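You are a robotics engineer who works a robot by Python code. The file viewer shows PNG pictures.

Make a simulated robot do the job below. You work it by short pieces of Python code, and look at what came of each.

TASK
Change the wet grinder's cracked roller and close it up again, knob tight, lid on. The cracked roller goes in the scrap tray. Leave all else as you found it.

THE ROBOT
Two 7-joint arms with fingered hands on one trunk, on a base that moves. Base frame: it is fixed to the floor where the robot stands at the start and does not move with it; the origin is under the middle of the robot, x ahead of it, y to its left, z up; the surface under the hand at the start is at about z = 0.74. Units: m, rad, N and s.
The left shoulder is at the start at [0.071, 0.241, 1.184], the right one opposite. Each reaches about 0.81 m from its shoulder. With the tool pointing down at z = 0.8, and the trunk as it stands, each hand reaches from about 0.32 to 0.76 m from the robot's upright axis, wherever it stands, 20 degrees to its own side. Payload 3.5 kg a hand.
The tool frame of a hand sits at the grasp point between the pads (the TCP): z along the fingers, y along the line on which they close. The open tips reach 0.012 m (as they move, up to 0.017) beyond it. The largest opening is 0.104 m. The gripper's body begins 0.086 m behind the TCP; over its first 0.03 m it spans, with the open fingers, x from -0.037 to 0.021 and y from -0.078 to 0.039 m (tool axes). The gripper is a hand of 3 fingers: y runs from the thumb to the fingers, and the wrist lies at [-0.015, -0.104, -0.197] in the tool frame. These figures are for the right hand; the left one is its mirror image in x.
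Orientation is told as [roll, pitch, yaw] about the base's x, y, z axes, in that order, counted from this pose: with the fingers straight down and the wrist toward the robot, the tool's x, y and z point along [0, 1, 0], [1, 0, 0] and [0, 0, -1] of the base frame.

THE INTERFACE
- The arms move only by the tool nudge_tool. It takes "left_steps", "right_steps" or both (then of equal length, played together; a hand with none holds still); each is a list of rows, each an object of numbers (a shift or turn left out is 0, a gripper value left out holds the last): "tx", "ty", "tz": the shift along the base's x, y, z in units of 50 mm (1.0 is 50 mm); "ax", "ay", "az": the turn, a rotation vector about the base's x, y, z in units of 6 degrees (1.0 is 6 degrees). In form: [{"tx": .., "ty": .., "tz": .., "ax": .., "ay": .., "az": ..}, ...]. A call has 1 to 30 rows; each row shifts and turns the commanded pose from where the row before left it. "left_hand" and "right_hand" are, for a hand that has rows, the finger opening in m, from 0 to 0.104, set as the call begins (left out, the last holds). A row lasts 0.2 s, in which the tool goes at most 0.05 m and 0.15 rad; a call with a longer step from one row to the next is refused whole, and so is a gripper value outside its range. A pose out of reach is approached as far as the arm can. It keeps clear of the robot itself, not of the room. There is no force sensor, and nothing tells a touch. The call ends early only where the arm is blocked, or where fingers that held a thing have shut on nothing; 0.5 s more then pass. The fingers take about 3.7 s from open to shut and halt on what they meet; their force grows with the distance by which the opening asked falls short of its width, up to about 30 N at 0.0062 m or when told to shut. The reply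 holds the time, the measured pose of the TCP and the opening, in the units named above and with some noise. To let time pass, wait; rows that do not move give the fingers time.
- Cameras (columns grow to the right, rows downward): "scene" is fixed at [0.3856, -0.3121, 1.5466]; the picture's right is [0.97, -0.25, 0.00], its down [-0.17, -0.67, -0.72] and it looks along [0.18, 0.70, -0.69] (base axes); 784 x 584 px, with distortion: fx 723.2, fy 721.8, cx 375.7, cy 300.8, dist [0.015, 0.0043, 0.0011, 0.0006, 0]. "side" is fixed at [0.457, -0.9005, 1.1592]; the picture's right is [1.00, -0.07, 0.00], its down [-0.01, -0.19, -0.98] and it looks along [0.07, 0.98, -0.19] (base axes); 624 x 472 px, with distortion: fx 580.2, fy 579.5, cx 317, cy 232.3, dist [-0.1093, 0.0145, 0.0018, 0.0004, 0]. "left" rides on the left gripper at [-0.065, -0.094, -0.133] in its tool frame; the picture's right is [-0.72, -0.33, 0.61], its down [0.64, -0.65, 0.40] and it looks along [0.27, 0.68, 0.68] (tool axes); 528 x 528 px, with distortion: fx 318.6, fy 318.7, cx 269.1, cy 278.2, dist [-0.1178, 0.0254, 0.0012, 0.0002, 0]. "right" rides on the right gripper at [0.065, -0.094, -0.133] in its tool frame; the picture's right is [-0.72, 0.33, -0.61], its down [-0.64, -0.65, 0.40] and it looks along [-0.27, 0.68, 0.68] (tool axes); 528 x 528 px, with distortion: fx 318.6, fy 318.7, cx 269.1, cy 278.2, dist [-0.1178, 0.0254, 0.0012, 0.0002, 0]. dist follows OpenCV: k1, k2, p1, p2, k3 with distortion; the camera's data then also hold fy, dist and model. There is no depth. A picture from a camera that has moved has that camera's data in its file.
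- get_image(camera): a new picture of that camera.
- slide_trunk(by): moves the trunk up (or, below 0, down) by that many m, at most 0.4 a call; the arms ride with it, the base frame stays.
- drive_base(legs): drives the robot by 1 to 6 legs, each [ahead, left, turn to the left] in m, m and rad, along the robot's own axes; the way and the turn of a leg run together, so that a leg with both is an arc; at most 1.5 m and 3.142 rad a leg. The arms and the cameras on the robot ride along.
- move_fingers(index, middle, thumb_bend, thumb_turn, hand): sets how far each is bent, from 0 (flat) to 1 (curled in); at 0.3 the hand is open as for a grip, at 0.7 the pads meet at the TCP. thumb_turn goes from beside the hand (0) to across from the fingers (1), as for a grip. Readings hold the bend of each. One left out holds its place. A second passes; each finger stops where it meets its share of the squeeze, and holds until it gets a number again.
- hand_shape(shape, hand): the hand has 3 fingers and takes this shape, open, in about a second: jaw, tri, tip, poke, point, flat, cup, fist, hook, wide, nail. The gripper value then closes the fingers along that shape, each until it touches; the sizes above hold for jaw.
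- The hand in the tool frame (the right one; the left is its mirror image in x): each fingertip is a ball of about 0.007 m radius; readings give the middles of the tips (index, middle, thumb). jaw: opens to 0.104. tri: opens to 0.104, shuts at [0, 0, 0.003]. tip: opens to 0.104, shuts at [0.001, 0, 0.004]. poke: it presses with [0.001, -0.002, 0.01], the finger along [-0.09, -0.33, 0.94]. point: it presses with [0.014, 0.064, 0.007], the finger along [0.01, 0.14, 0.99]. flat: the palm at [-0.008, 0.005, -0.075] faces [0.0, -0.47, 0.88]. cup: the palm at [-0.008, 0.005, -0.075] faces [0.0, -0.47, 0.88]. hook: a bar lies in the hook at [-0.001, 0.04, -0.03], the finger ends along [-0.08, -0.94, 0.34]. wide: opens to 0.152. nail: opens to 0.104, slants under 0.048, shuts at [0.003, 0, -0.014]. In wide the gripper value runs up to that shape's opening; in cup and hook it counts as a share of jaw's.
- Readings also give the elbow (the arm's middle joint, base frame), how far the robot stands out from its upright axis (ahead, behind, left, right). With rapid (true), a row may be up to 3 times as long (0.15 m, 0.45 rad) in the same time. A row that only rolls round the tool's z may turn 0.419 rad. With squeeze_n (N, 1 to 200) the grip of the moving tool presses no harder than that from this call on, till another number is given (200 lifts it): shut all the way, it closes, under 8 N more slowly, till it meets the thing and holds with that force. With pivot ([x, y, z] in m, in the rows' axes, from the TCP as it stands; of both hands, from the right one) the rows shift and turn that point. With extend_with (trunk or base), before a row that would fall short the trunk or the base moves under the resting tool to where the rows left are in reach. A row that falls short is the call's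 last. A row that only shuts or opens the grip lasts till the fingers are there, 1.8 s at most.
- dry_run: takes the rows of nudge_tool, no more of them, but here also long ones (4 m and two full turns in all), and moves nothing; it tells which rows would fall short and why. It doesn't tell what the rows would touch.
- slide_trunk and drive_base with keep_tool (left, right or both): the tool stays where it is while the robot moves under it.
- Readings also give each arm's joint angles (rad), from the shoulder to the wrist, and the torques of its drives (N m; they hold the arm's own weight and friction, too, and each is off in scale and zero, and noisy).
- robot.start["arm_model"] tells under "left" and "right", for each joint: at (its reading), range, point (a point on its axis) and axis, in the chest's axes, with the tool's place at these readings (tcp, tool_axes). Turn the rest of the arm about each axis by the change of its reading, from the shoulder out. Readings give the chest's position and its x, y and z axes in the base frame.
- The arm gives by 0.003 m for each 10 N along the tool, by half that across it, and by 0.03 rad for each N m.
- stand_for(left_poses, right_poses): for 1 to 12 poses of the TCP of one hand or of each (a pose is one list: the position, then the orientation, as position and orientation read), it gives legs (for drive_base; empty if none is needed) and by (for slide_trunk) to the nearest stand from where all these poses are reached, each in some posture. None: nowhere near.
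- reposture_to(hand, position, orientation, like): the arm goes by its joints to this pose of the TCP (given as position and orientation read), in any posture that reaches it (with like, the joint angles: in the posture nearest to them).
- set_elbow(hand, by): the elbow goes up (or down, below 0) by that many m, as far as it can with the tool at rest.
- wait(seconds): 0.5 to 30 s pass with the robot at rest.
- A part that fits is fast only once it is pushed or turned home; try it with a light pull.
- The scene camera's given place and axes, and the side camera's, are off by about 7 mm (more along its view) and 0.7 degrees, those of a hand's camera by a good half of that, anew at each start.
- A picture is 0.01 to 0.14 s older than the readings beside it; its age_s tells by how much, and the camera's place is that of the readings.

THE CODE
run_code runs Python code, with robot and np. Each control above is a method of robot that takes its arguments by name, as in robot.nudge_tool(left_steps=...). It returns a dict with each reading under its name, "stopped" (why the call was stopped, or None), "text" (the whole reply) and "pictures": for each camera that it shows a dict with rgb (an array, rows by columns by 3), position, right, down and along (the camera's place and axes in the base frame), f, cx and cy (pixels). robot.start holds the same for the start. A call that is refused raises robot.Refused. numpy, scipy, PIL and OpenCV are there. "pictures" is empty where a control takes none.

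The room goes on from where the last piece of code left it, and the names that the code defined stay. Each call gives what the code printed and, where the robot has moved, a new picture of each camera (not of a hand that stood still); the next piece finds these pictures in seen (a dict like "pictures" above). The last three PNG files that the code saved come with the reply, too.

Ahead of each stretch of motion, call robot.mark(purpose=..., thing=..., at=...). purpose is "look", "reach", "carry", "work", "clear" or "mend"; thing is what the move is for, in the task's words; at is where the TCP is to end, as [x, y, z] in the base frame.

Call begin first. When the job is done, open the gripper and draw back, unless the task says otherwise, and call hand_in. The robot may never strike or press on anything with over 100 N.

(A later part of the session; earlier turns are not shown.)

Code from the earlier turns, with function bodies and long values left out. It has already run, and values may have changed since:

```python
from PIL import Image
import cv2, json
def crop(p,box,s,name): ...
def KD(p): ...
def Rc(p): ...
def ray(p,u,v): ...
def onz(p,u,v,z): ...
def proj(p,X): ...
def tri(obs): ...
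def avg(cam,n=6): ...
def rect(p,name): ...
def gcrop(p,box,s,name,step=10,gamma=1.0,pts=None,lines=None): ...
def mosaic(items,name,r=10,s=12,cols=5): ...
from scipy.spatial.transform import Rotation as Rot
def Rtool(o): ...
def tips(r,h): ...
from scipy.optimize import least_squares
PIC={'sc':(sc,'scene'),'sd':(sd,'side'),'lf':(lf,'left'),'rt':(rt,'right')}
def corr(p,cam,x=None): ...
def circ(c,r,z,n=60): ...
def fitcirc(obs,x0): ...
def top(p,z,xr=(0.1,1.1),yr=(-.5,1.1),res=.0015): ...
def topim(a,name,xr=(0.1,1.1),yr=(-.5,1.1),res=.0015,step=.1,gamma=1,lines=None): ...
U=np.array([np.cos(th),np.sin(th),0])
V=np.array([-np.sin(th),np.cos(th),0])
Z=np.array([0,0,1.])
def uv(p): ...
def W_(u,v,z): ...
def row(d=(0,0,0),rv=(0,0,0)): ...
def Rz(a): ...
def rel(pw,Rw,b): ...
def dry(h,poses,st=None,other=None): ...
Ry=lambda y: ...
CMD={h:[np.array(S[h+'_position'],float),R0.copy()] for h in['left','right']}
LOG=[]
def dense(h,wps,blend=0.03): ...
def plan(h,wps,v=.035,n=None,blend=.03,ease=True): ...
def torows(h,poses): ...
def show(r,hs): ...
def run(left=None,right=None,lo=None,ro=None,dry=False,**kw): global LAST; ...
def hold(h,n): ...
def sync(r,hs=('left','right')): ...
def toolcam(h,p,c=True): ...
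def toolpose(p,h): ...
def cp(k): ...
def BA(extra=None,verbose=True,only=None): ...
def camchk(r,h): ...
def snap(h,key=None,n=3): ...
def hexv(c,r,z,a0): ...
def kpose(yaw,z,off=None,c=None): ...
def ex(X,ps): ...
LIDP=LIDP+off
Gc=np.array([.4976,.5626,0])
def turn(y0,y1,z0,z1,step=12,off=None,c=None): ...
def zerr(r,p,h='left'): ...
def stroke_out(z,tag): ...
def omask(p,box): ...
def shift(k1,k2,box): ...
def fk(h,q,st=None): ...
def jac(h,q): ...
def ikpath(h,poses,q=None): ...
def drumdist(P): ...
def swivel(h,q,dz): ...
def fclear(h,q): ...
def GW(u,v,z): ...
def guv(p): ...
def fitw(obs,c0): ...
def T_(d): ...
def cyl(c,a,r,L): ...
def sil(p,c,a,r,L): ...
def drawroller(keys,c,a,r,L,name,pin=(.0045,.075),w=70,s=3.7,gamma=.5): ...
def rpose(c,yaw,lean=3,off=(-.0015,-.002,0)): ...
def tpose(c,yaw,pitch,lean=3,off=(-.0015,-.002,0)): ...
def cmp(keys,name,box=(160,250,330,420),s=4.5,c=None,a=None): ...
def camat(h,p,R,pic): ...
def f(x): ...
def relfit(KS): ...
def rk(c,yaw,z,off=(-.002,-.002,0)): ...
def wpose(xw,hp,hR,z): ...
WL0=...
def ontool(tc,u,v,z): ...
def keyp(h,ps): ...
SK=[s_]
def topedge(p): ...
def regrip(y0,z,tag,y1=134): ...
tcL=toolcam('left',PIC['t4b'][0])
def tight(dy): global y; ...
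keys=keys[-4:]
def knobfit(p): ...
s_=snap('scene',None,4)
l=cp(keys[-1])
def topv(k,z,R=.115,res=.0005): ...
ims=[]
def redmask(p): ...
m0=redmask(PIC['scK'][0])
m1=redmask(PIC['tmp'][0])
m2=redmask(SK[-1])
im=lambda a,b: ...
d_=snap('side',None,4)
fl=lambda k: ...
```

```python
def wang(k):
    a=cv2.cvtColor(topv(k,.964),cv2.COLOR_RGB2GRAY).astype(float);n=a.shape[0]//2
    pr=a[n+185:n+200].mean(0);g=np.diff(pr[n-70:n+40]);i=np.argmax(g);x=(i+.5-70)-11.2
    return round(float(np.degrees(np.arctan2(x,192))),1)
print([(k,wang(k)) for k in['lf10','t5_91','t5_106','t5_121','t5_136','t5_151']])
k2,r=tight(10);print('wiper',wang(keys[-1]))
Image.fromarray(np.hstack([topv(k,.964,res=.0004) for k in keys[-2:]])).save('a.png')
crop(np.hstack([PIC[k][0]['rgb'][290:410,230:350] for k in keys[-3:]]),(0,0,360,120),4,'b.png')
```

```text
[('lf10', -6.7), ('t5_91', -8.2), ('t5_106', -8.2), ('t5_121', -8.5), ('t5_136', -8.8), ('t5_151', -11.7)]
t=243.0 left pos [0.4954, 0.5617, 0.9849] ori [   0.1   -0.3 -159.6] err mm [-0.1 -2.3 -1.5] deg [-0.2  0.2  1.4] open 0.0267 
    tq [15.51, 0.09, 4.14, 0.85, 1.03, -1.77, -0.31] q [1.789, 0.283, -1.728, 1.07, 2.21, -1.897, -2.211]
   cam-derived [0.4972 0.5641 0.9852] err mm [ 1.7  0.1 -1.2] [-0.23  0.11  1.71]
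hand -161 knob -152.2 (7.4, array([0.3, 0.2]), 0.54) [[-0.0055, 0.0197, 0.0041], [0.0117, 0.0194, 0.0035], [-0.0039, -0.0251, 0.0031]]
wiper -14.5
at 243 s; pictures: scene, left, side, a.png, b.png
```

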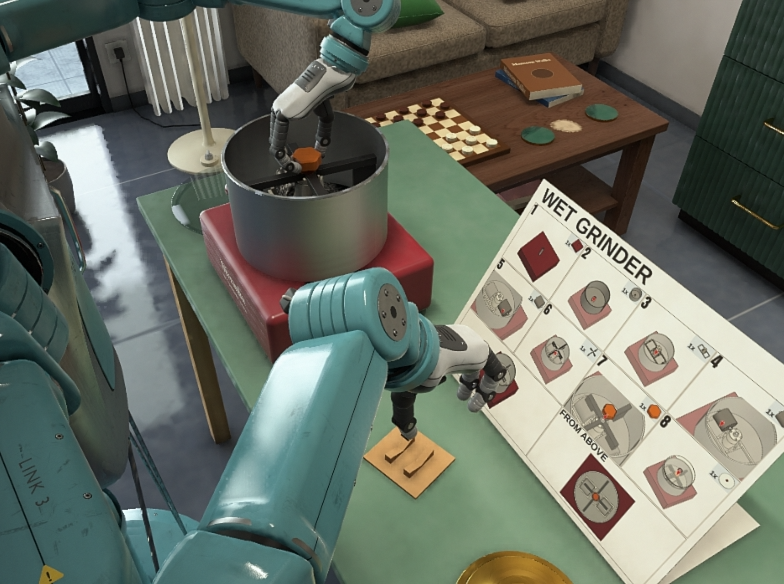

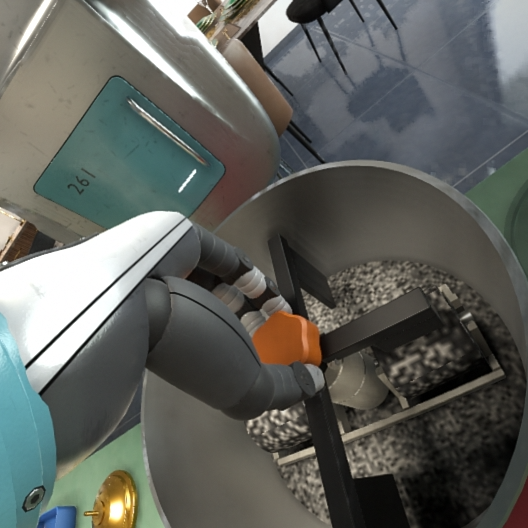

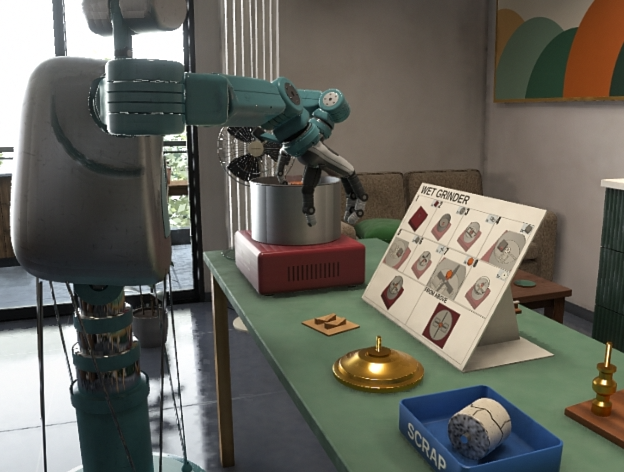

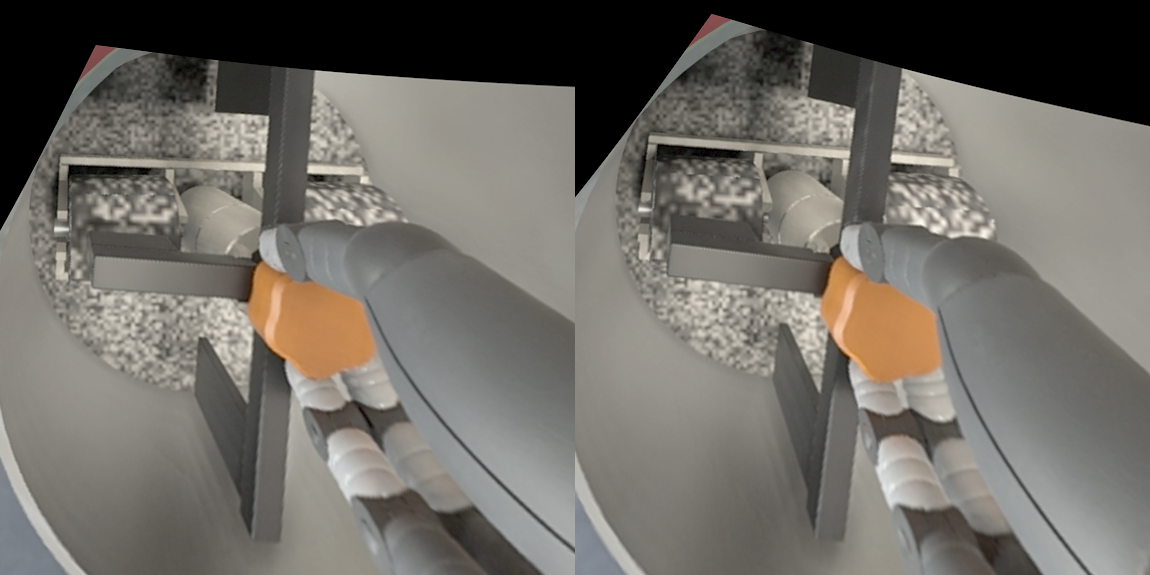

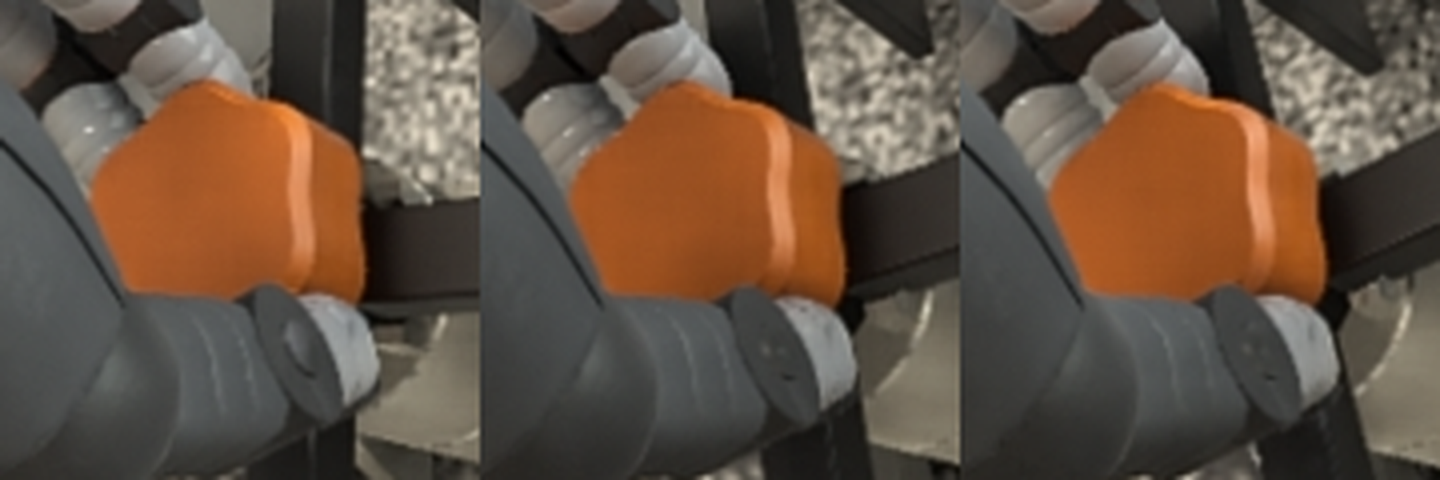

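```python
robot.mark(purpose='work',thing='knob',at=kpose(-171,.9864)[0].tolist())
ka,r=tight(10)
print(wang(keys[-1]))
print(r['text'])
```

```text
t=244.1 left pos [0.4952, 0.5634, 0.9845] ori [   0.1   -0.1 -169.4] err mm [-0.6 -0.9 -1.9] deg [-0.1  0.   1.6] open 0.0268 
    tq [14.38, 0.45, 3.81, 0.09, 0.49, -1.53, -0.49] q [1.831, 0.236, -1.812, 1.056, 2.211, -1.927, -2.377]
   cam-derived [0.4956 0.5641 0.9858] err mm [-0.2 -0.3 -0.6] [-0.21  0.1   1.59]
hand -171 knob -161.6 (7.8, array([0.9, 0.3]), 0.57) [[-0.0063, 0.021, 0.0042], [0.011, 0.0203, 0.004], [-0.0026, -0.0251, 0.0034]]
-17.5
time_s: 244.1
left_position: [0.4952, 0.5634, 0.9845]
left_orientation: [0.001, -0.001, -2.957]
left_opening: 0.0268
left_shape: jaw
left_bend: [0.6, 0.61, 0.56, 1.0]
left_fingertips: [[-0.0063, 0.021, 0.0042], [0.011, 0.0203, 0.004], [-0.0026, -0.0251, 0.0034]]
left_joint angles: [1.831, 0.236, -1.812, 1.056, 2.211, -1.927, -2.377]
left_joint torques: [14.38, 0.45, 3.81, 0.09, 0.49, -1.53, -0.49]
left_elbow: [0.3483, 0.6839, 1.2127]
right_position: [0.5455, 0.096, 0.98]
right_orientation: [-0.002, -0.002, 0.347]
right_opening: 0.0553
right_shape: jaw
right_bend: [0.49, 0.49, 0.5, 1.0]
right_fingertips: [[0.0061, 0.0353, 0.0039], [-0.0107, 0.0346, 0.0037], [-0.0004, -0.0357, 0.003]]
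right_joint angles: [1.934, 1.599, -1.817, 2.419, -2.072, 1.098, -2.283]
right_joint torques: [5.21, -3.36, 5.47, 0.66, -0.36, -0.35, 0.03]
right_elbow: [0.2962, -0.1891, 1.1789]
left joints allow a turn about the tool's z of: [0.698, -2.269]
trunk travel left (down, up): [-0.281, 0.473]
robot x, y, heading: [0.0672, 0.3083, 0.266]
stands out: [0.646, 0.24, 0.357, 0.608]
chest position: [0.1149, 0.326, 1.1866]
chest axes: [[0.9549, 0.26, -0.1436], [-0.2627, 0.9649, 0.0002], [0.1386, 0.0376, 0.9896]]
at 244 s; pictures: scene, left, side
```

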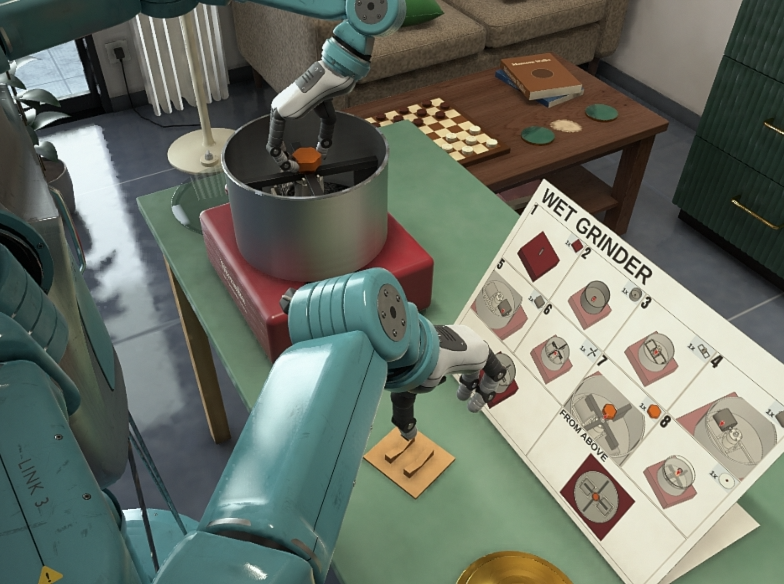

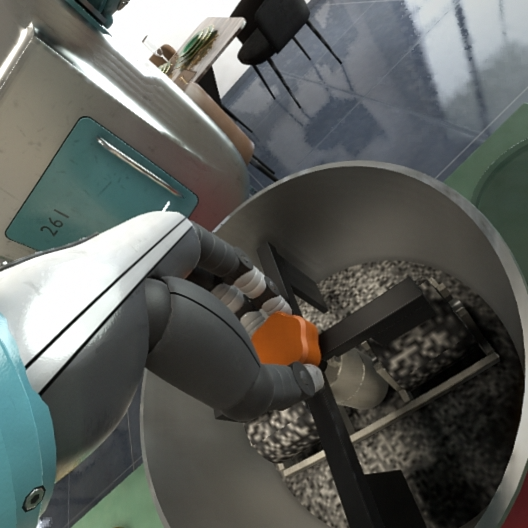

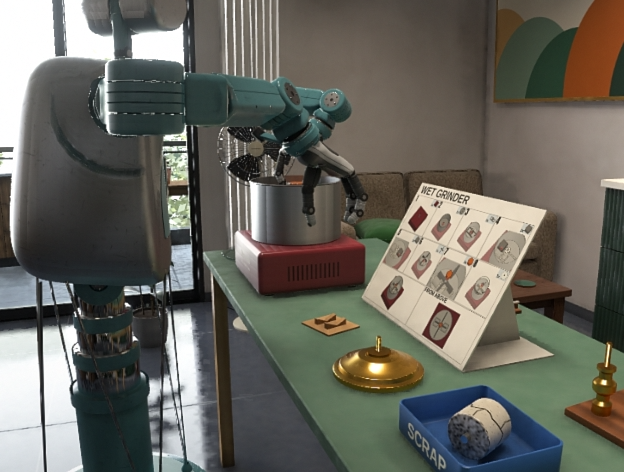

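```python
for i,(c,r) in enumerate(LOG):
    p=np.array(r['left_position']);
    if np.linalg.norm((p-Gc)[:2])<.02 and p[2]<1.02:
        R=Rot.from_euler('xyz',r['left_orientation']).as_matrix()@Ry(0)
        e=np.degrees(Rot.from_matrix(R@c['left'][1].T).as_rotvec())
        print(i,r['time_s'],round(np.degrees(r['left_orientation'][2]),1),'z',p[2],'err',((p-c['left'][0])*1000).round(1),e.round(2),r['left_opening'],r['left_joint torques'][4:])
ims=[topv(k,.964) for k in('lf9','t5_121','t5_151','t5_161','t5_171')]
print([i.shape for i in ims])
from PIL import Image
Image.fromarray(np.hstack([cv2.resize(i,(500,500)) for i in ims[:3]])).save('a.png')
Image.fromarray(np.hstack([cv2.resize(i,(600,600)) for i in ims[3:]])).save('b.png')
```

```text
6 25.2 -104.9 z 1.0185 err [1.3 1.2 0.5] [ 0.26 -0.37  0.15] 0.063 [0.59, 0.04, 0.05]
7 26.2 -104.9 z 0.9863 err [-0.8  1.1 -0.2] [ 0.26 -0.37  0.15] 0.063 [0.61, 0.02, 0.08]
8 28.4 -104.7 z 0.9863 err [-1.   1.  -0.2] [ 0.16 -0.28  0.26] 0.0287 [0.57, 0.02, 0.07]
9 30.9 -45.0 z 0.9864 err [-0.7  0.5 -0.6] [ 0.16  0.08 -0.03] 0.0275 [0.01, 0.6, 0.03]
10 34.7 135.0 z 0.9869 err [-0.3  0.7 -2.1] [-0.04 -0.12  0.05] 0.0264 [-0.37, -1.24, 0.11]
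11 35.6 134.9 z 0.9883 err [-0.6 -0.5 -4.7] [-0.04  0.04 -0.07] 0.0261 [-0.95, -2.02, 0.2]
12 40.2 -105.1 z 0.9883 err [ 1.4 -0.8  0.8] [-0.37  0.16 -0.08] 0.0538 [0.59, -0.19, 0.04]
13 41.9 -104.7 z 0.9871 err [-1.2  0.5 -0.4] [-0.17  0.04  0.26] 0.0267 [0.92, 0.04, 0.03]
14 44.5 14.8 z 0.9886 err [-0.3 -1.3 -1.9] [-0.08 -0.14 -0.22] 0.0262 [-0.91, -0.44, 0.14]
15 47.0 135.0 z 0.9884 err [ 0.6  0.9 -3.6] [-0.12 -0.04  0.05] 0.0259 [-0.39, -1.45, 0.15]
16 51.7 -105.1 z 0.989 err [-2.2 -0.7  0.5] [-0.06  0.01 -0.14] 0.0534 [0.61, -0.17, 0.12]
17 53.3 -104.9 z 0.9884 err [-1.4  0.5 -0.1] [0.03 0.11 0.15] 0.028 [0.65, 0.07, 0.05]
18 55.9 15.1 z 0.9885 err [ 0.  -0.8 -4. ] [-0.2   0.07  0.07] 0.0244 [-1.09, -0.77, 0.1]
19 58.5 135.3 z 0.9901 err [-0.5  0.3 -2.9] [ 0.28 -0.28  0.33] 0.0238 [0.46, -1.39, 0.08]
20 63.1 -105.0 z 0.9909 err [-1.9  0.3  1.4] [-0.19  0.17 -0.02] 0.0545 [0.65, -0.17, 0.04]
21 64.8 -105.1 z 0.9893 err [-2.1  0.1 -0.2] [ 0.    0.24 -0.14] 0.0268 [0.86, 0.32, 0.02]
22 67.2 -15.1 z 0.9896 err [-0.7 -3.2 -3.9] [-0.31 -0.04 -0.13] 0.0261 [-0.67, 0.15, 0.05]
23 69.6 85.1 z 0.9898 err [ 1.2 -0.7 -4.2] [ 0.03 -0.29  0.14] 0.0258 [0.39, -1.87, 0.0]
24 71.2 134.8 z 0.9912 err [ 1.   1.4 -3. ] [ 0.16 -0.16 -0.18] 0.0247 [0.97, -1.96, -0.02]
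25 75.8 -105.3 z 0.9925 err [-1.9 -1.4  2. ] [-0.01  0.18 -0.25] 0.0539 [0.55, -0.19, 0.04]
26 77.5 -105.0 z 0.9915 err [-1.3 -1.4  1. ] [ 0.16  0.14 -0.02] 0.029 [0.57, 0.13, 0.14]
27 80.3 29.9 z 0.9913 err [-0.5 -1.5 -3.2] [-0.39 -0.36 -0.09] 0.0263 [0.01, -1.03, -0.08]
28 82.8 135.0 z 0.9919 err [ 1.3  2.1 -3.1] [ 0.36 -0.36  0.05] 0.0257 [0.72, -1.66, 0.0]
29 87.6 -105.2 z 0.992 err [-2.1 -1.5  1. ] [-0.31 -0.04 -0.19] 0.0542 [0.57, -0.07, 0.12]
30 89.5 -105.0 z 0.9918 err [-1.8 -1.2  0.8] [-0.14 -0.08 -0.02] 0.0269 [0.6, -0.05, 0.08]
31 92.2 29.7 z 0.9938 err [ 0.5 -0.5 -1.2] [-0.08 -0.31 -0.26] 0.0251 [-0.13, -0.72, 0.03]
32 94.5 135.1 z 0.995 err [ 0.1  0.6 -1. ] [-0.12 -0.28  0.1 ] 0.0247 [0.33, -1.53, 0.06]
33 99.4 -108.2 z 0.9935 err [-0.1 -0.1  1.7] [ 0.05 -0.02 -0.23] 0.054 [0.65, -0.18, 0.06]
34 101.4 -108.2 z 0.9932 err [-0.5 -0.8  1.4] [ 0.14  0.07 -0.17] 0.0267 [0.64, 0.18, 0.03]
35 103.7 -0.2 z 0.9973 err [ 0.3 -1.5  1.5] [-0.29 -0.34 -0.17] 0.0261 [-0.35, -0.15, 0.08]
66 177.0 104.0 z 1.0159 err [-0.4  1.   0.9] [ 0.17  0.28 -0.01] 0.0526 [-0.3, -0.65, 0.04]
67 178.0 103.9 z 0.9911 err [ 1.6 -0.3 -0.4] [ 0.17  0.28 -0.12] 0.0526 [-0.19, -0.65, 0.11]
68 179.7 103.9 z 0.9911 err [ 2.  -0.7 -0.4] [ 0.06  0.25 -0.12] 0.0281 [-0.13, -1.17, 0.03]
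69 184.5 -165.9 z 0.9899 err [2.  0.3 0.9] [-0.56  0.1   0.07] 0.0272 [-0.08, -0.38, 0.09]
70 189.9 134.0 z 0.9896 err [-0.8  0.7 -0.7] [-0.2  -0.04  0.01] 0.0533 [-0.12, -0.75, 0.16]
71 191.7 134.0 z 0.9892 err [-1.1  0.8 -1.1] [-0.16 -0.08  0.01] 0.0304 [0.23, -0.62, -0.01]
72 196.8 -165.9 z 0.9882 err [-0.3 -1.3 -0.1] [-0.38  0.08  0.07] 0.0268 [0.0, -1.22, 0.13]
73 202.1 134.5 z 0.9875 err [-2.1  1.1 -1.8] [-0.04 -0.12  0.47] 0.0525 [-0.16, -0.72, 0.03]
74 204.1 134.2 z 0.9867 err [-1.2  1.3 -2.6] [-0.   -0.16  0.24] 0.0289 [0.26, -0.8, 0.04]
75 209.4 -165.9 z 0.9854 err [-1.1 -0.5 -1.9] [0.01 0.18 0.07] 0.0274 [0.32, -0.32, 0.06]
76 214.9 135.4 z 0.9875 err [-0.4 -0.9 -0.8] [ 0.12 -0.2   0.39] 0.0536 [-0.14, -0.78, 0.12]
77 216.7 135.3 z 0.9874 err [-0.6 -0.7 -0.9] [ 0.16 -0.16  0.28] 0.0307 [0.27, -0.79, 0.07]
78 221.8 -166.6 z 0.9868 err [-1.7 -0.1  0. ] [-0.24  0.    0.38] 0.0276 [0.82, -0.38, -0.06]
79 228.4 135.3 z 0.9851 err [-1.  -0.7 -2.1] [-0.08 -0.16  0.28] 0.0537 [0.0, -0.8, 0.09]
80 230.2 135.3 z 0.985 err [-0.9 -0.3 -2.2] [-0.12 -0.2   0.33] 0.03 [0.1, -1.16, 0.07]
81 233.4 -25.0 z 0.9848 err [-0.   0.2 -1.6] [-0.05 -0.1  -0.04] 0.0271 [-0.26, 0.1, -0.01]
82 234.8 -46.9 z 0.9845 err [-0.9 -0.  -1.9] [-0.37 -0.11  0.07] 0.0272 [0.21, 0.31, 0.01]
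83 236.0 -68.9 z 0.985 err [-0.9 -0.6 -1.4] [-0.39 -0.09  0.13] 0.0269 [1.14, -0.09, 0.13]
84 237.1 -90.8 z 0.9856 err [ 1.  -0.2 -0.8] [-0.23 -0.17  0.24] 0.0268 [1.33, -0.32, 0.1]
85 238.4 -105.7 z 0.9854 err [ 1.2 -0.3 -1. ] [-0.06  0.02  0.35] 0.0269 [1.4, -0.53, 0.03]
86 239.5 -120.3 z 0.9854 err [ 1.9 -1.  -1. ] [-0.33 -0.34  0.74] 0.0269 [1.26, -1.32, 0.06]
87 240.6 -135.2 z 0.9856 err [ 2.  -1.6 -0.8] [-0.33 -0.24  0.84] 0.0268 [1.06, -1.75, -0.04]
88 241.9 -150.2 z 0.9849 err [ 0.3 -2.3 -1.5] [-0.41 -0.1   0.83] 0.0265 [1.27, -1.64, -0.18]
89 243.0 -159.6 z 0.9849 err [-0.1 -2.3 -1.5] [-0.2   0.23  1.43] 0.0267 [1.03, -1.77, -0.31]
90 244.1 -169.4 z 0.9845 err [-0.6 -0.9 -1.9] [-0.07  0.05  1.58] 0.0268 [0.49, -1.53, -0.49]
[(460, 460, 3), (460, 460, 3), (460, 460, 3), (460, 460, 3), (460, 460, 3)]
at 244 s; pictures: a.png, b.png
```

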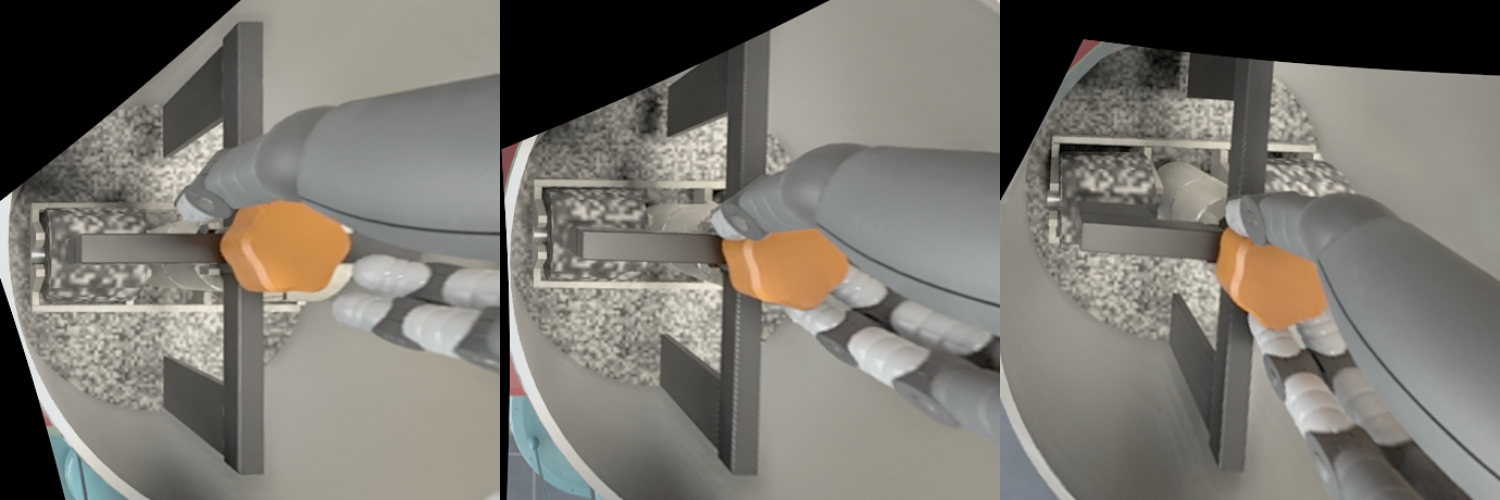

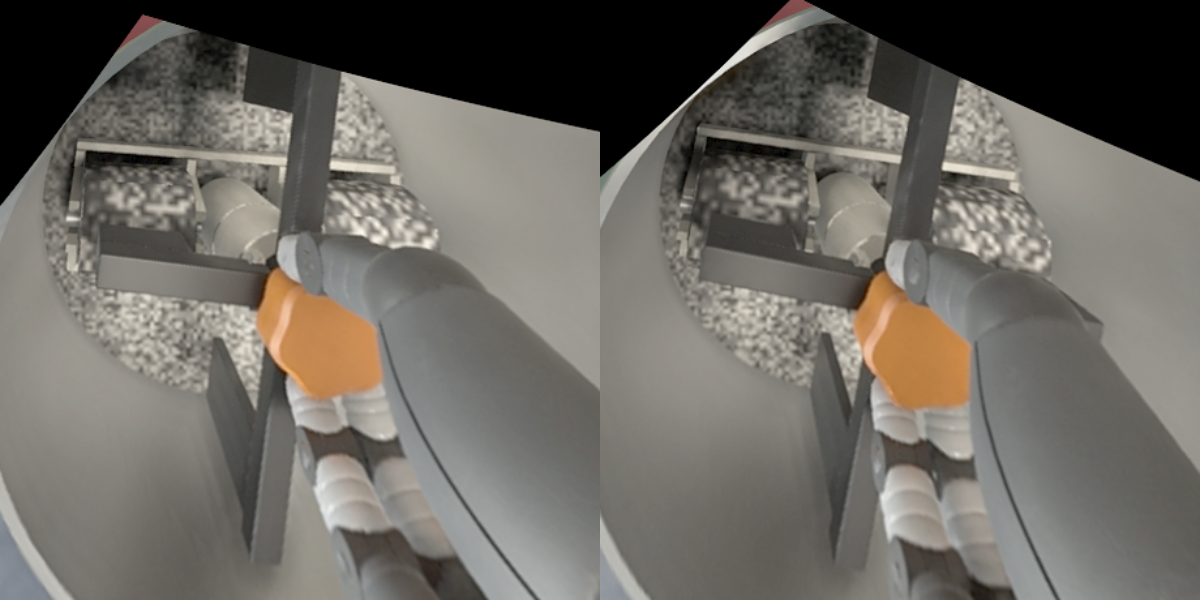

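```python
robot.mark(purpose='work',thing='knob',at=kpose(-181,.9864)[0].tolist())
ka,r=tight(10)
print(wang(keys[-1]))
ims=[topv(k,.964) for k in keys[-2:]]
Image.fromarray(np.hstack([cv2.resize(i,(600,600)) for i in ims])).save('b.png')
```

```text
t=245.2 left pos [0.4973, 0.5653, 0.9848] ori [   0.4   -0.2 -179.5] err mm [ 1.2  0.7 -1.6] deg [-0.4  0.2  1.5] open 0.0263 
    tq [14.6, -0.54, 3.81, 0.43, 0.98, -1.32, -0.5] q [1.829, 0.202, -1.806, 1.054, 2.142, -1.984, -2.522]
   cam-derived [0.4967 0.5646 0.9859] err mm [ 0.5 -0.1 -0.5] [-0.38  0.2   1.45]
hand -181 knob -163.8 (15.7, array([2. , 0.4]), 0.7) [[-0.0079, 0.0193, 0.0043], [0.011, 0.0203, 0.004], [0.0012, -0.0247, 0.0033]]
-1.7
at 245 s; pictures: scene, left, side, b.png
```

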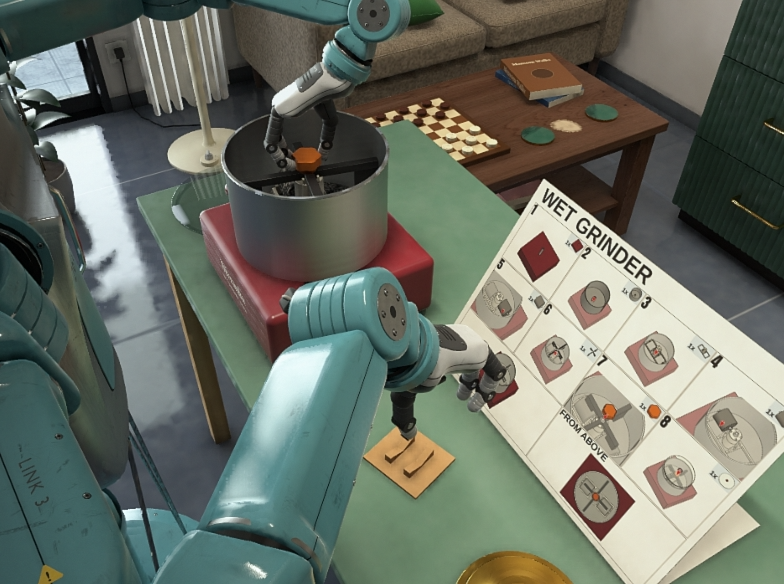

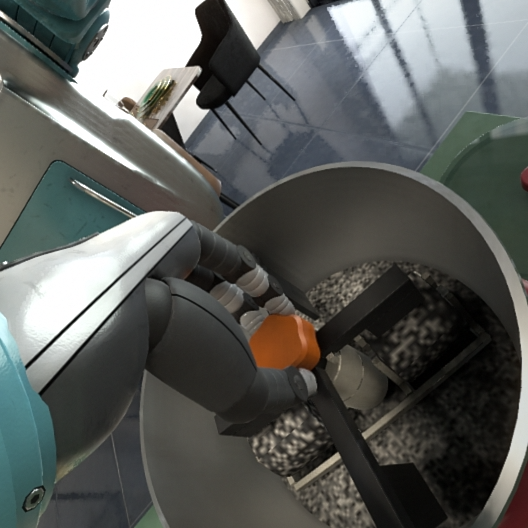

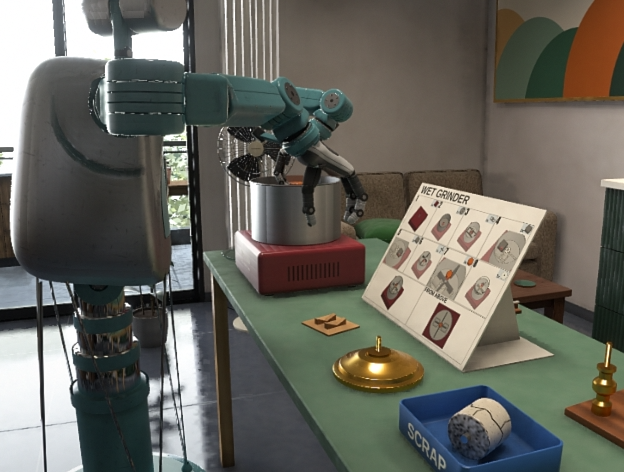

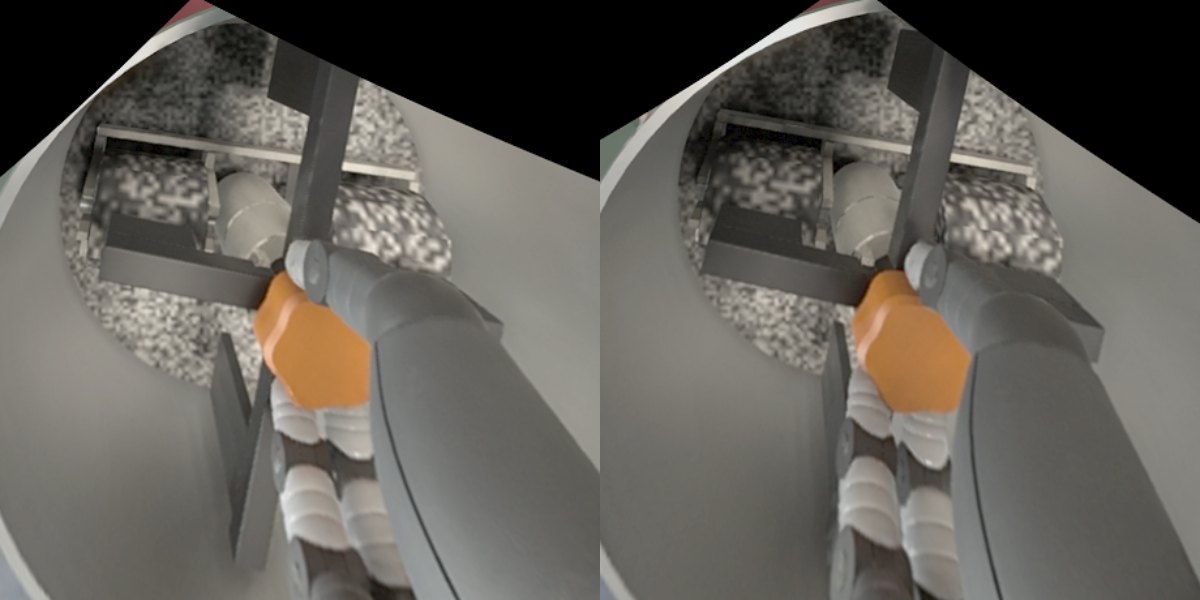

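```python
for k in ('lf8','lf9','lf10','lf11',keys[-1]):
    p=PIC[k][0];t,R=toolpose(p,'left');yw=np.degrees(Rot.from_matrix(R@Ry(0).T).as_euler('xyz'))[2]
    try:
        kf=knobfit(p);print(k,t,round(yw,1),kf,'abs mod 60',round((yw+kf[0])%60,1))
    except Exception as e: print(k,e)
Image.fromarray(np.hstack([PIC[k][0]['rgb'] for k in('lf6','lf7','lf4')]).astype(np.uint8)).save('a.png')
for i in range(7):
    c,r=LOG[i];print(i,r['time_s'],r['left_position'],np.degrees(r['left_orientation']).round(1),c['left'][0],r['left_opening'],r['left_joint angles'])
```

```text
lf8 [0.4965 0.5618 1.0182] -104.9 (17.7, array([ -4.2, -14.5]), 2.48) abs mod 60 32.8
lf9 [0.4965 0.5632 0.9869] -104.8 (0.4, array([1.1, 0.1]), 0.69) abs mod 60 15.6
lf10 [0.4963 0.5631 0.987 ] -104.7 (0.3, array([ 1.2, -0.1]), 0.61) abs mod 60 15.6
lf11 [0.4967 0.561  0.9855] -45.0 (-1.6, array([ 1.7, -0. ]), 0.4) abs mod 60 13.4
t5_181 [0.4967 0.5646 0.9859] -179.5 (15.7, array([2. , 0.4]), 0.7) abs mod 60 16.2
0 2.1 [0.4963, 0.5618, 1.068] [ 0.   0.1 15.1] [0.4975 0.5625 1.068 ] 0.0661 [0.777, 1.241, -0.056, 1.559, 1.084, -1.522, 0.227]
1 10.7 [0.4989, 0.5609, 1.0212] [ 0.  -0.1 15.2] [0.4979 0.5602 1.0215] 0.0661 [1.4, 0.618, -1.084, 2.157, 0.85, -1.815, 1.248]
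2 13.1 [0.4987, 0.5608, 1.0212] [ 0.   0.1 15.2] [0.4979 0.5602 1.0215] 0.0201 [1.398, 0.616, -1.084, 2.157, 0.85, -1.817, 1.25]
3 16.3 [0.3974, 0.8284, 1.0609] [ 0.   0.1 15.2] [0.3968 0.828  1.06  ] 0.0197 [1.323, 1.545, -0.915, 2.077, 1.361, -1.251, 0.557]
4 19.0 [0.3986, 0.8245, 0.7724] [ 0.  -0.1 15.2] [0.3976 0.8251 0.7725] 0.0194 [0.857, 1.346, -1.33, 1.841, 0.571, -0.581, 1.021]
5 20.6 [0.3986, 0.8247, 0.7722] [ 0.   0.1 15.2] [0.3976 0.8251 0.7725] 0.0628 [0.855, 1.344, -1.33, 1.841, 0.572, -0.581, 1.019]
6 25.2 [0.4966, 0.5617, 1.0185] [   0.3    0.3 -104.9] [0.4953 0.5605 1.018 ] 0.063 [1.511, 0.564, -1.131, 1.428, 1.96, -1.651, -1.189]
at 245 s; pictures: a.png
```

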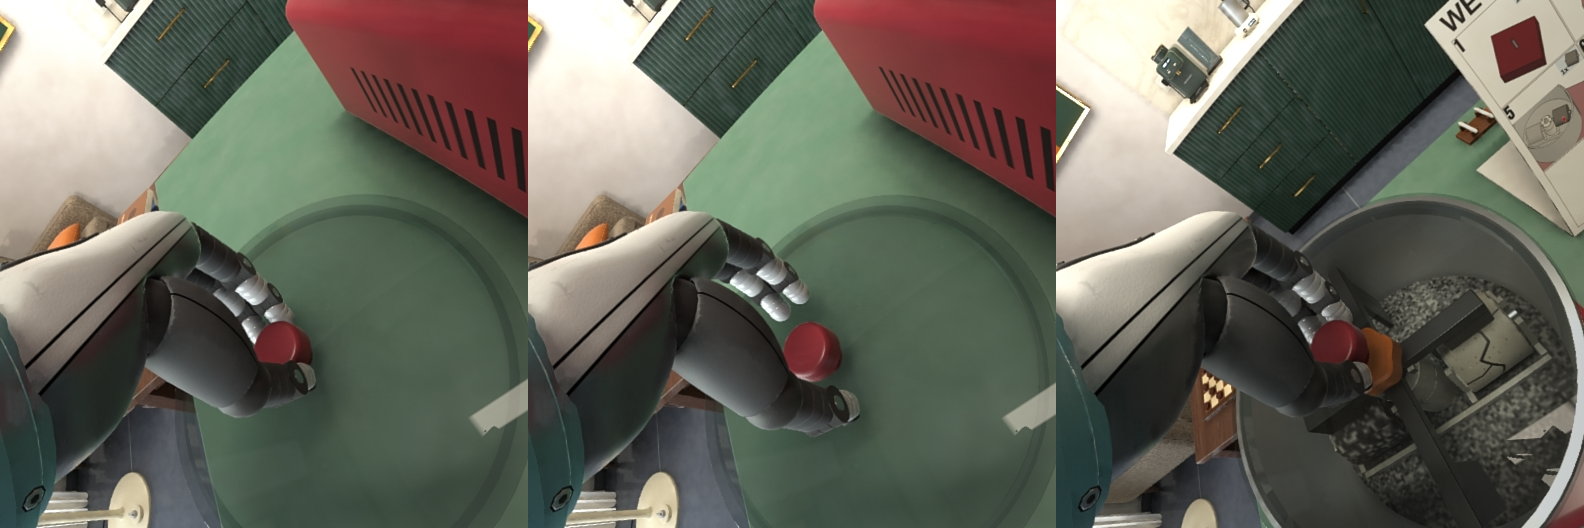

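```python
p0,R0=CMD['left'][0].copy(),CMD['left'][1].copy()
robot.mark(purpose='clear',thing='knob',at=(p0+.045*Z).tolist())
ps=hold('left',5)+[(p0+d*Z,R0) for d in(.005,.016,.032,.045)]
r=run(ps,lo=.062)
p1=CMD['left'][0].copy()
tgt=np.array([.3976,.8251,0])-.002*U+.815*Z
def sm(x): x=np.clip(x,0,1);return x*x*(3-2*x)
w=np.ones(27);w[0]=w[-1]=.35;w[1]=w[-2]=.7;fy=np.r_[np.cumsum(w)/w.sum(),1,1,1]
toLid=[]
for i in range(30):
    k=i+1;fx=sm(k/20);fz=sm((k-13)/17)
    p=p1+(tgt-p1)*fx;p[2]=p1[2]+.015*sm(k/5)*(1-fz)+(tgt[2]-p1[2])*fz
    toLid.append((p,Ry(-181+196.2*fy[i])))
    print(k,np.round(uv(p),3),round(p[2],3),round(-181+196.2*fy[i]))
run(toLid,dry=True)
snap('left','lfT',3);snap('scene','scT',4)
```

```text
t=248.5 left pos [0.4947, 0.5631, 1.0309] ori [  0.2  -0.1 179.3] err mm [-1.4 -1.5 -0.5] deg [  0.2   0.4 179.3] open 0.0598 
    tq [14.58, 2.07, 3.6, -1.57, 0.24, -0.7, 0.12] q [1.967, 0.182, -1.906, 1.049, 2.274, -2.011, -2.56]
1 [0.627 0.417] 1.033 -178
2 [0.626 0.423] 1.037 -173
3 [0.625 0.432] 1.041 -165
4 [0.624 0.444] 1.045 -157
5 [0.622 0.458] 1.046 -149
6 [0.621 0.475] 1.046 -142
7 [0.619 0.493] 1.046 -134
8 [0.617 0.512] 1.046 -126
9 [0.615 0.533] 1.046 -118
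10 [0.612 0.553] 1.046 -110
11 [0.61  0.574] 1.046 -102
12 [0.608 0.594] 1.046 -95
13 [0.606 0.614] 1.046 -87
14 [0.604 0.632] 1.044 -79
15 [0.603 0.649] 1.038 -71
16 [0.601 0.663] 1.027 -63
17 [0.6   0.675] 1.014 -56
18 [0.599 0.684] 0.998 -48
19 [0.598 0.69 ] 0.98 -40
20 [0.598 0.692] 0.961 -32
21 [0.598 0.692] 0.941 -24
22 [0.598 0.692] 0.921 -16
23 [0.598 0.692] 0.9 -9
24 [0.598 0.692] 0.881 -1
25 [0.598 0.692] 0.863 7
26 [0.598 0.692] 0.847 12
27 [0.598 0.692] 0.834 15
28 [0.598 0.692] 0.824 15
29 [0.598 0.692] 0.817 15
30 [0.598 0.692] 0.815 15
30 rows: ['left hand would fall short: row 1, 2, 3, 4, 5, 6, 7, 8, 9, 10, 11, 12, 13, 14, 15, 16, 17, 18, 19, 20, 21, 22, 23 (row 1: joint 6, 7 at its end (1 is at the shoulder); short by 0.003 m and 2.531 rad; another posture of the arm reaches the last pose; with extend_with the robot looks for a place from ']
   cam-derived [0.4959 0.5657 1.0302] err mm [-0.2  1.  -1.2] [-0.22  0.11  0.37]
at 249 s; pictures: scene, left, side
```

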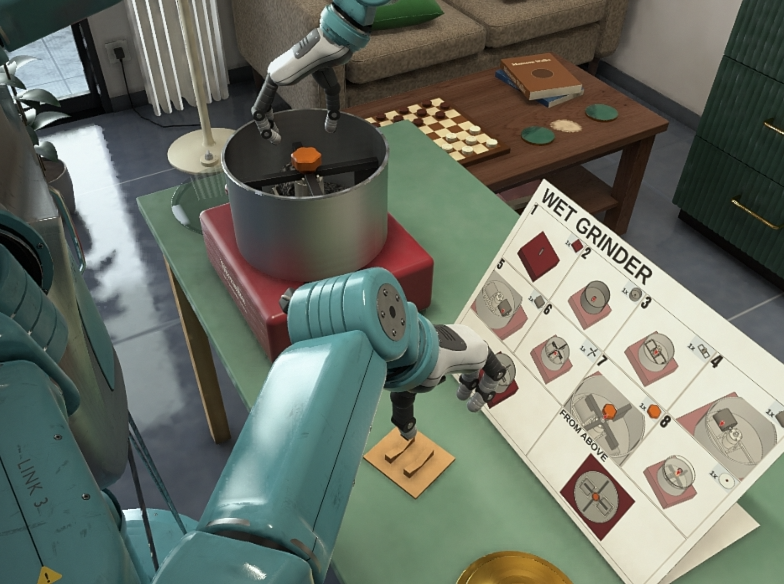

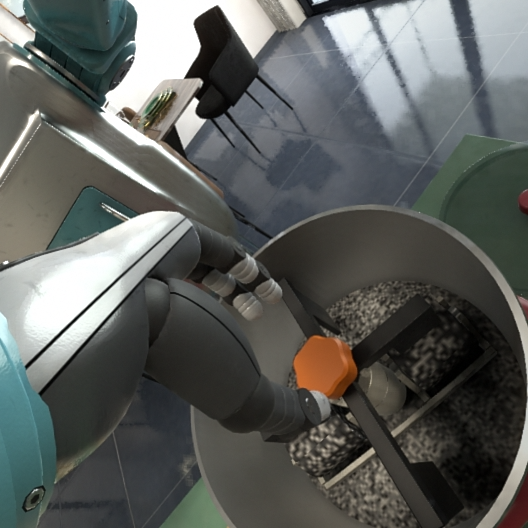

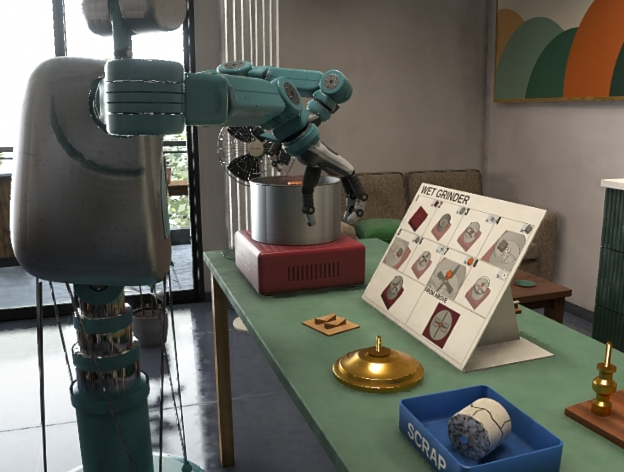

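```python
R0=np.array([[0,1,0],[1,0,0],[0,0,-1.]])
print(np.abs(Ry(-181)-CMD['left'][1]).max())
toLid=[(p,Ry(-181+196.2*fy[i])) for i,(p,_) in enumerate(toLid)]
run(toLid,dry=True)
print(np.round([[d.get(k,0) for k in('tx','ty','tz','ax','ay','az')] for d in torows('left',toLid)][:4],2))
def cr(k,b,s): 
    a=PIC[k][0]['rgb'][b[1]:b[3],b[0]:b[2]].astype(float);a=(255*(a/255)**.7).astype(np.uint8);return cv2.resize(a,None,fx=s,fy=s,interpolation=cv2.INTER_CUBIC)
Image.fromarray(np.hstack([cr(k,(240,125,385,215),5) for k in('scK','scT')])).save('a.png')
for k in('scK','scT'):
    a=PIC[k][0]['rgb'].astype(float)[140:180,285:330];m=(a[...,0]-a[...,2])/(a[...,0]+a[...,2]+20)>.3;yy,xx=np.nonzero(m);print(k,xx.mean()+285,yy.mean()+140,m.sum())
Image.fromarray(cr('lfT',(190,200,528,528),3)).save('b.png')
```

```text
0.0
30 rows: ['every row is in reach']
[[-0.01  0.04  0.03  0.    0.    0.46]
 [-0.04  0.11  0.07  0.    0.    0.91]
 [-0.07  0.17  0.09  0.    0.    1.3 ]
 [-0.09  0.22  0.07  0.    0.    1.3 ]]
scK 306.01404494382024 159.29775280898878 712
scT 306.42089552238804 159.2537313432836 670
at 249 s; pictures: scene, side, a.png, b.png
```

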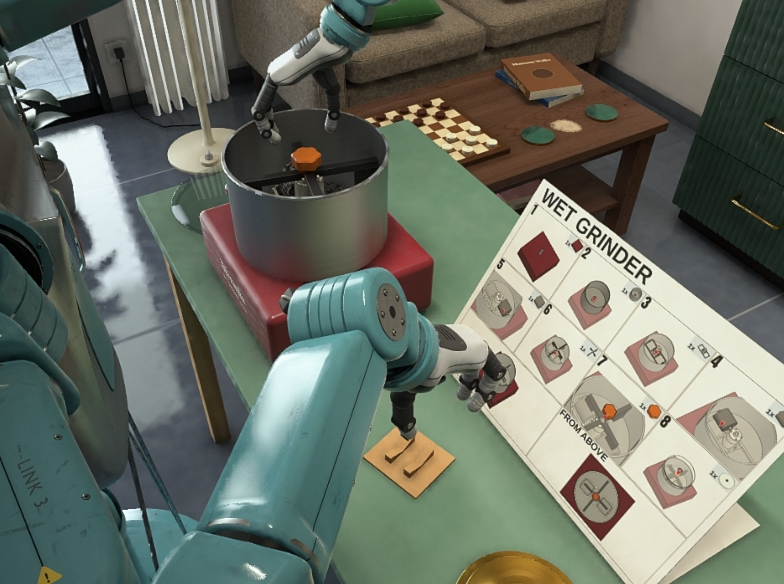

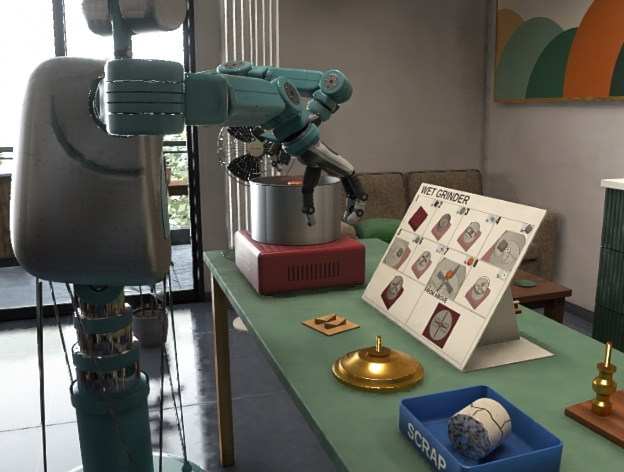

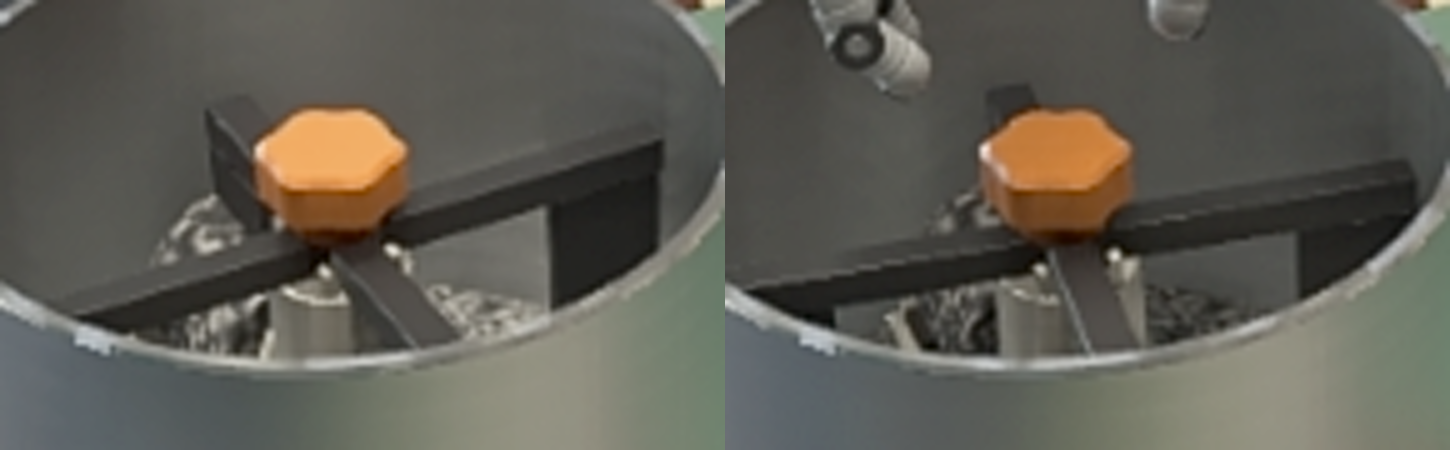

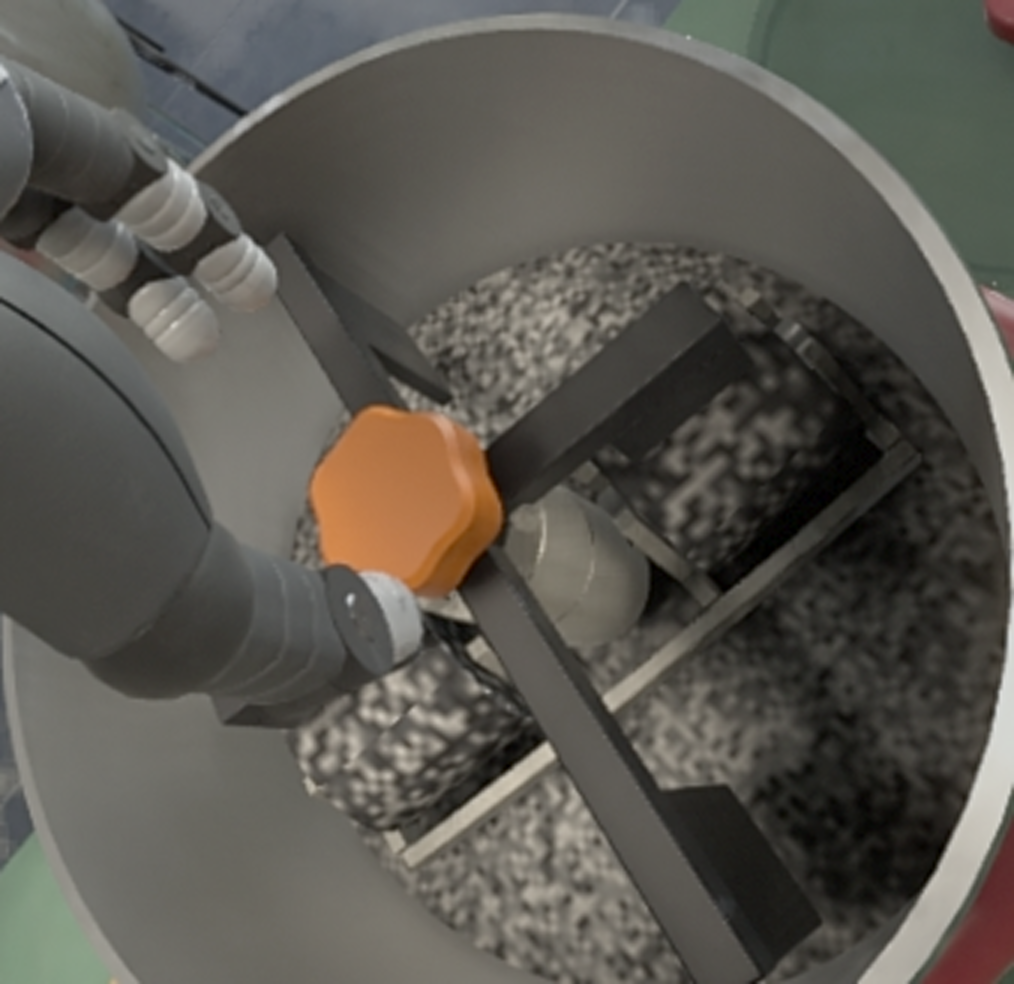

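```python
robot.mark(purpose='reach',thing='lid',at=[.3965,.8245,.7725])
r=run(toLid)
p=snap('left','lid1',3)
def redc(p,z):
    a=p['rgb'].astype(float);m=(a[...,0]>1.45*a[...,1])&(a[...,0]>30);m[:290]=0;m[:,:230]=0;m[:,400:]=0;m[450:]=0
    m=cv2.morphologyEx(m.astype(np.uint8),cv2.MORPH_CLOSE,np.ones((5,5),np.uint8))
    return max(cv2.findContours(m,cv2.RETR_EXTERNAL,cv2.CHAIN_APPROX_NONE)[0],key=len)[:,0].astype(float)
def lidfit(key,ztop,x0,free=False,shape=(.015,.010)):
    c=redc(PIC[key][0],ztop);cam=cp(key);c0=c.mean(0);ang=np.arctan2(*(c-c0).T[::-1]);rad=np.linalg.norm(c-c0,axis=1);t=np.linspace(0,2*np.pi,180,endpoint=False)
    def f(x):
        rr,h=(x[2],x[3]) if free else shape;best=0
        for z in(ztop-.001,ztop-h/2,ztop-h):
            P=proj(cam,np.c_[x[0]+rr*np.cos(t),x[1]+rr*np.sin(t),np.full(180,z)])-c0
            best=np.maximum(best,np.interp(ang,np.arctan2(P[:,1],P[:,0]),np.linalg.norm(P,axis=1),period=2*np.pi))
        return best-rad
    s=least_squares(f,list(x0[:2])+(list(shape) if free else []),x_scale=.001,loss='soft_l1');return s.x,np.abs(s.fun).mean()
print('lf3',lidfit('lf3',1.026,Gc,True),toolpose(PIC['lf3'][0],'left')[0])
for k in('lf7','lid1'): print(k,lidfit(k,.7765,LIDP,True),toolpose(PIC[k][0],'left')[0])
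```

```text
t=255.0 left pos [0.3945, 0.8241, 0.8134] ori [-0.2  0.1 15.7] err mm [-1.2 -0.5 -1.6] deg [-0.2  0.1  0.5] open 0.0598 
    tq [7.43, 1.68, 4.74, 1.12, -0.08, -0.02, 0.07] q [1.648, 1.41, -2.115, 1.95, 0.614, -0.578, 1.133]
   cam-derived [0.3931 0.8256 0.8139] err mm [-2.6  1.  -1.1] [-0.12  0.17  0.6 ]
lf3 (array([0.5016, 0.5664, 0.0119, 0.0043]), np.float64(5.614107982818252)) [0.4977 0.5605 1.02  ]
lf7 (array([0.3962, 0.8273, 0.0146, 0.0155]), np.float64(0.7502892283075223)) [0.3987 0.8255 0.772 ]
lid1 (array([0.3952, 0.8292, 0.0147, 0.015 ]), np.float64(0.5044306398404237)) [0.3931 0.8256 0.8139]
at 255 s; pictures: scene, left, side
```

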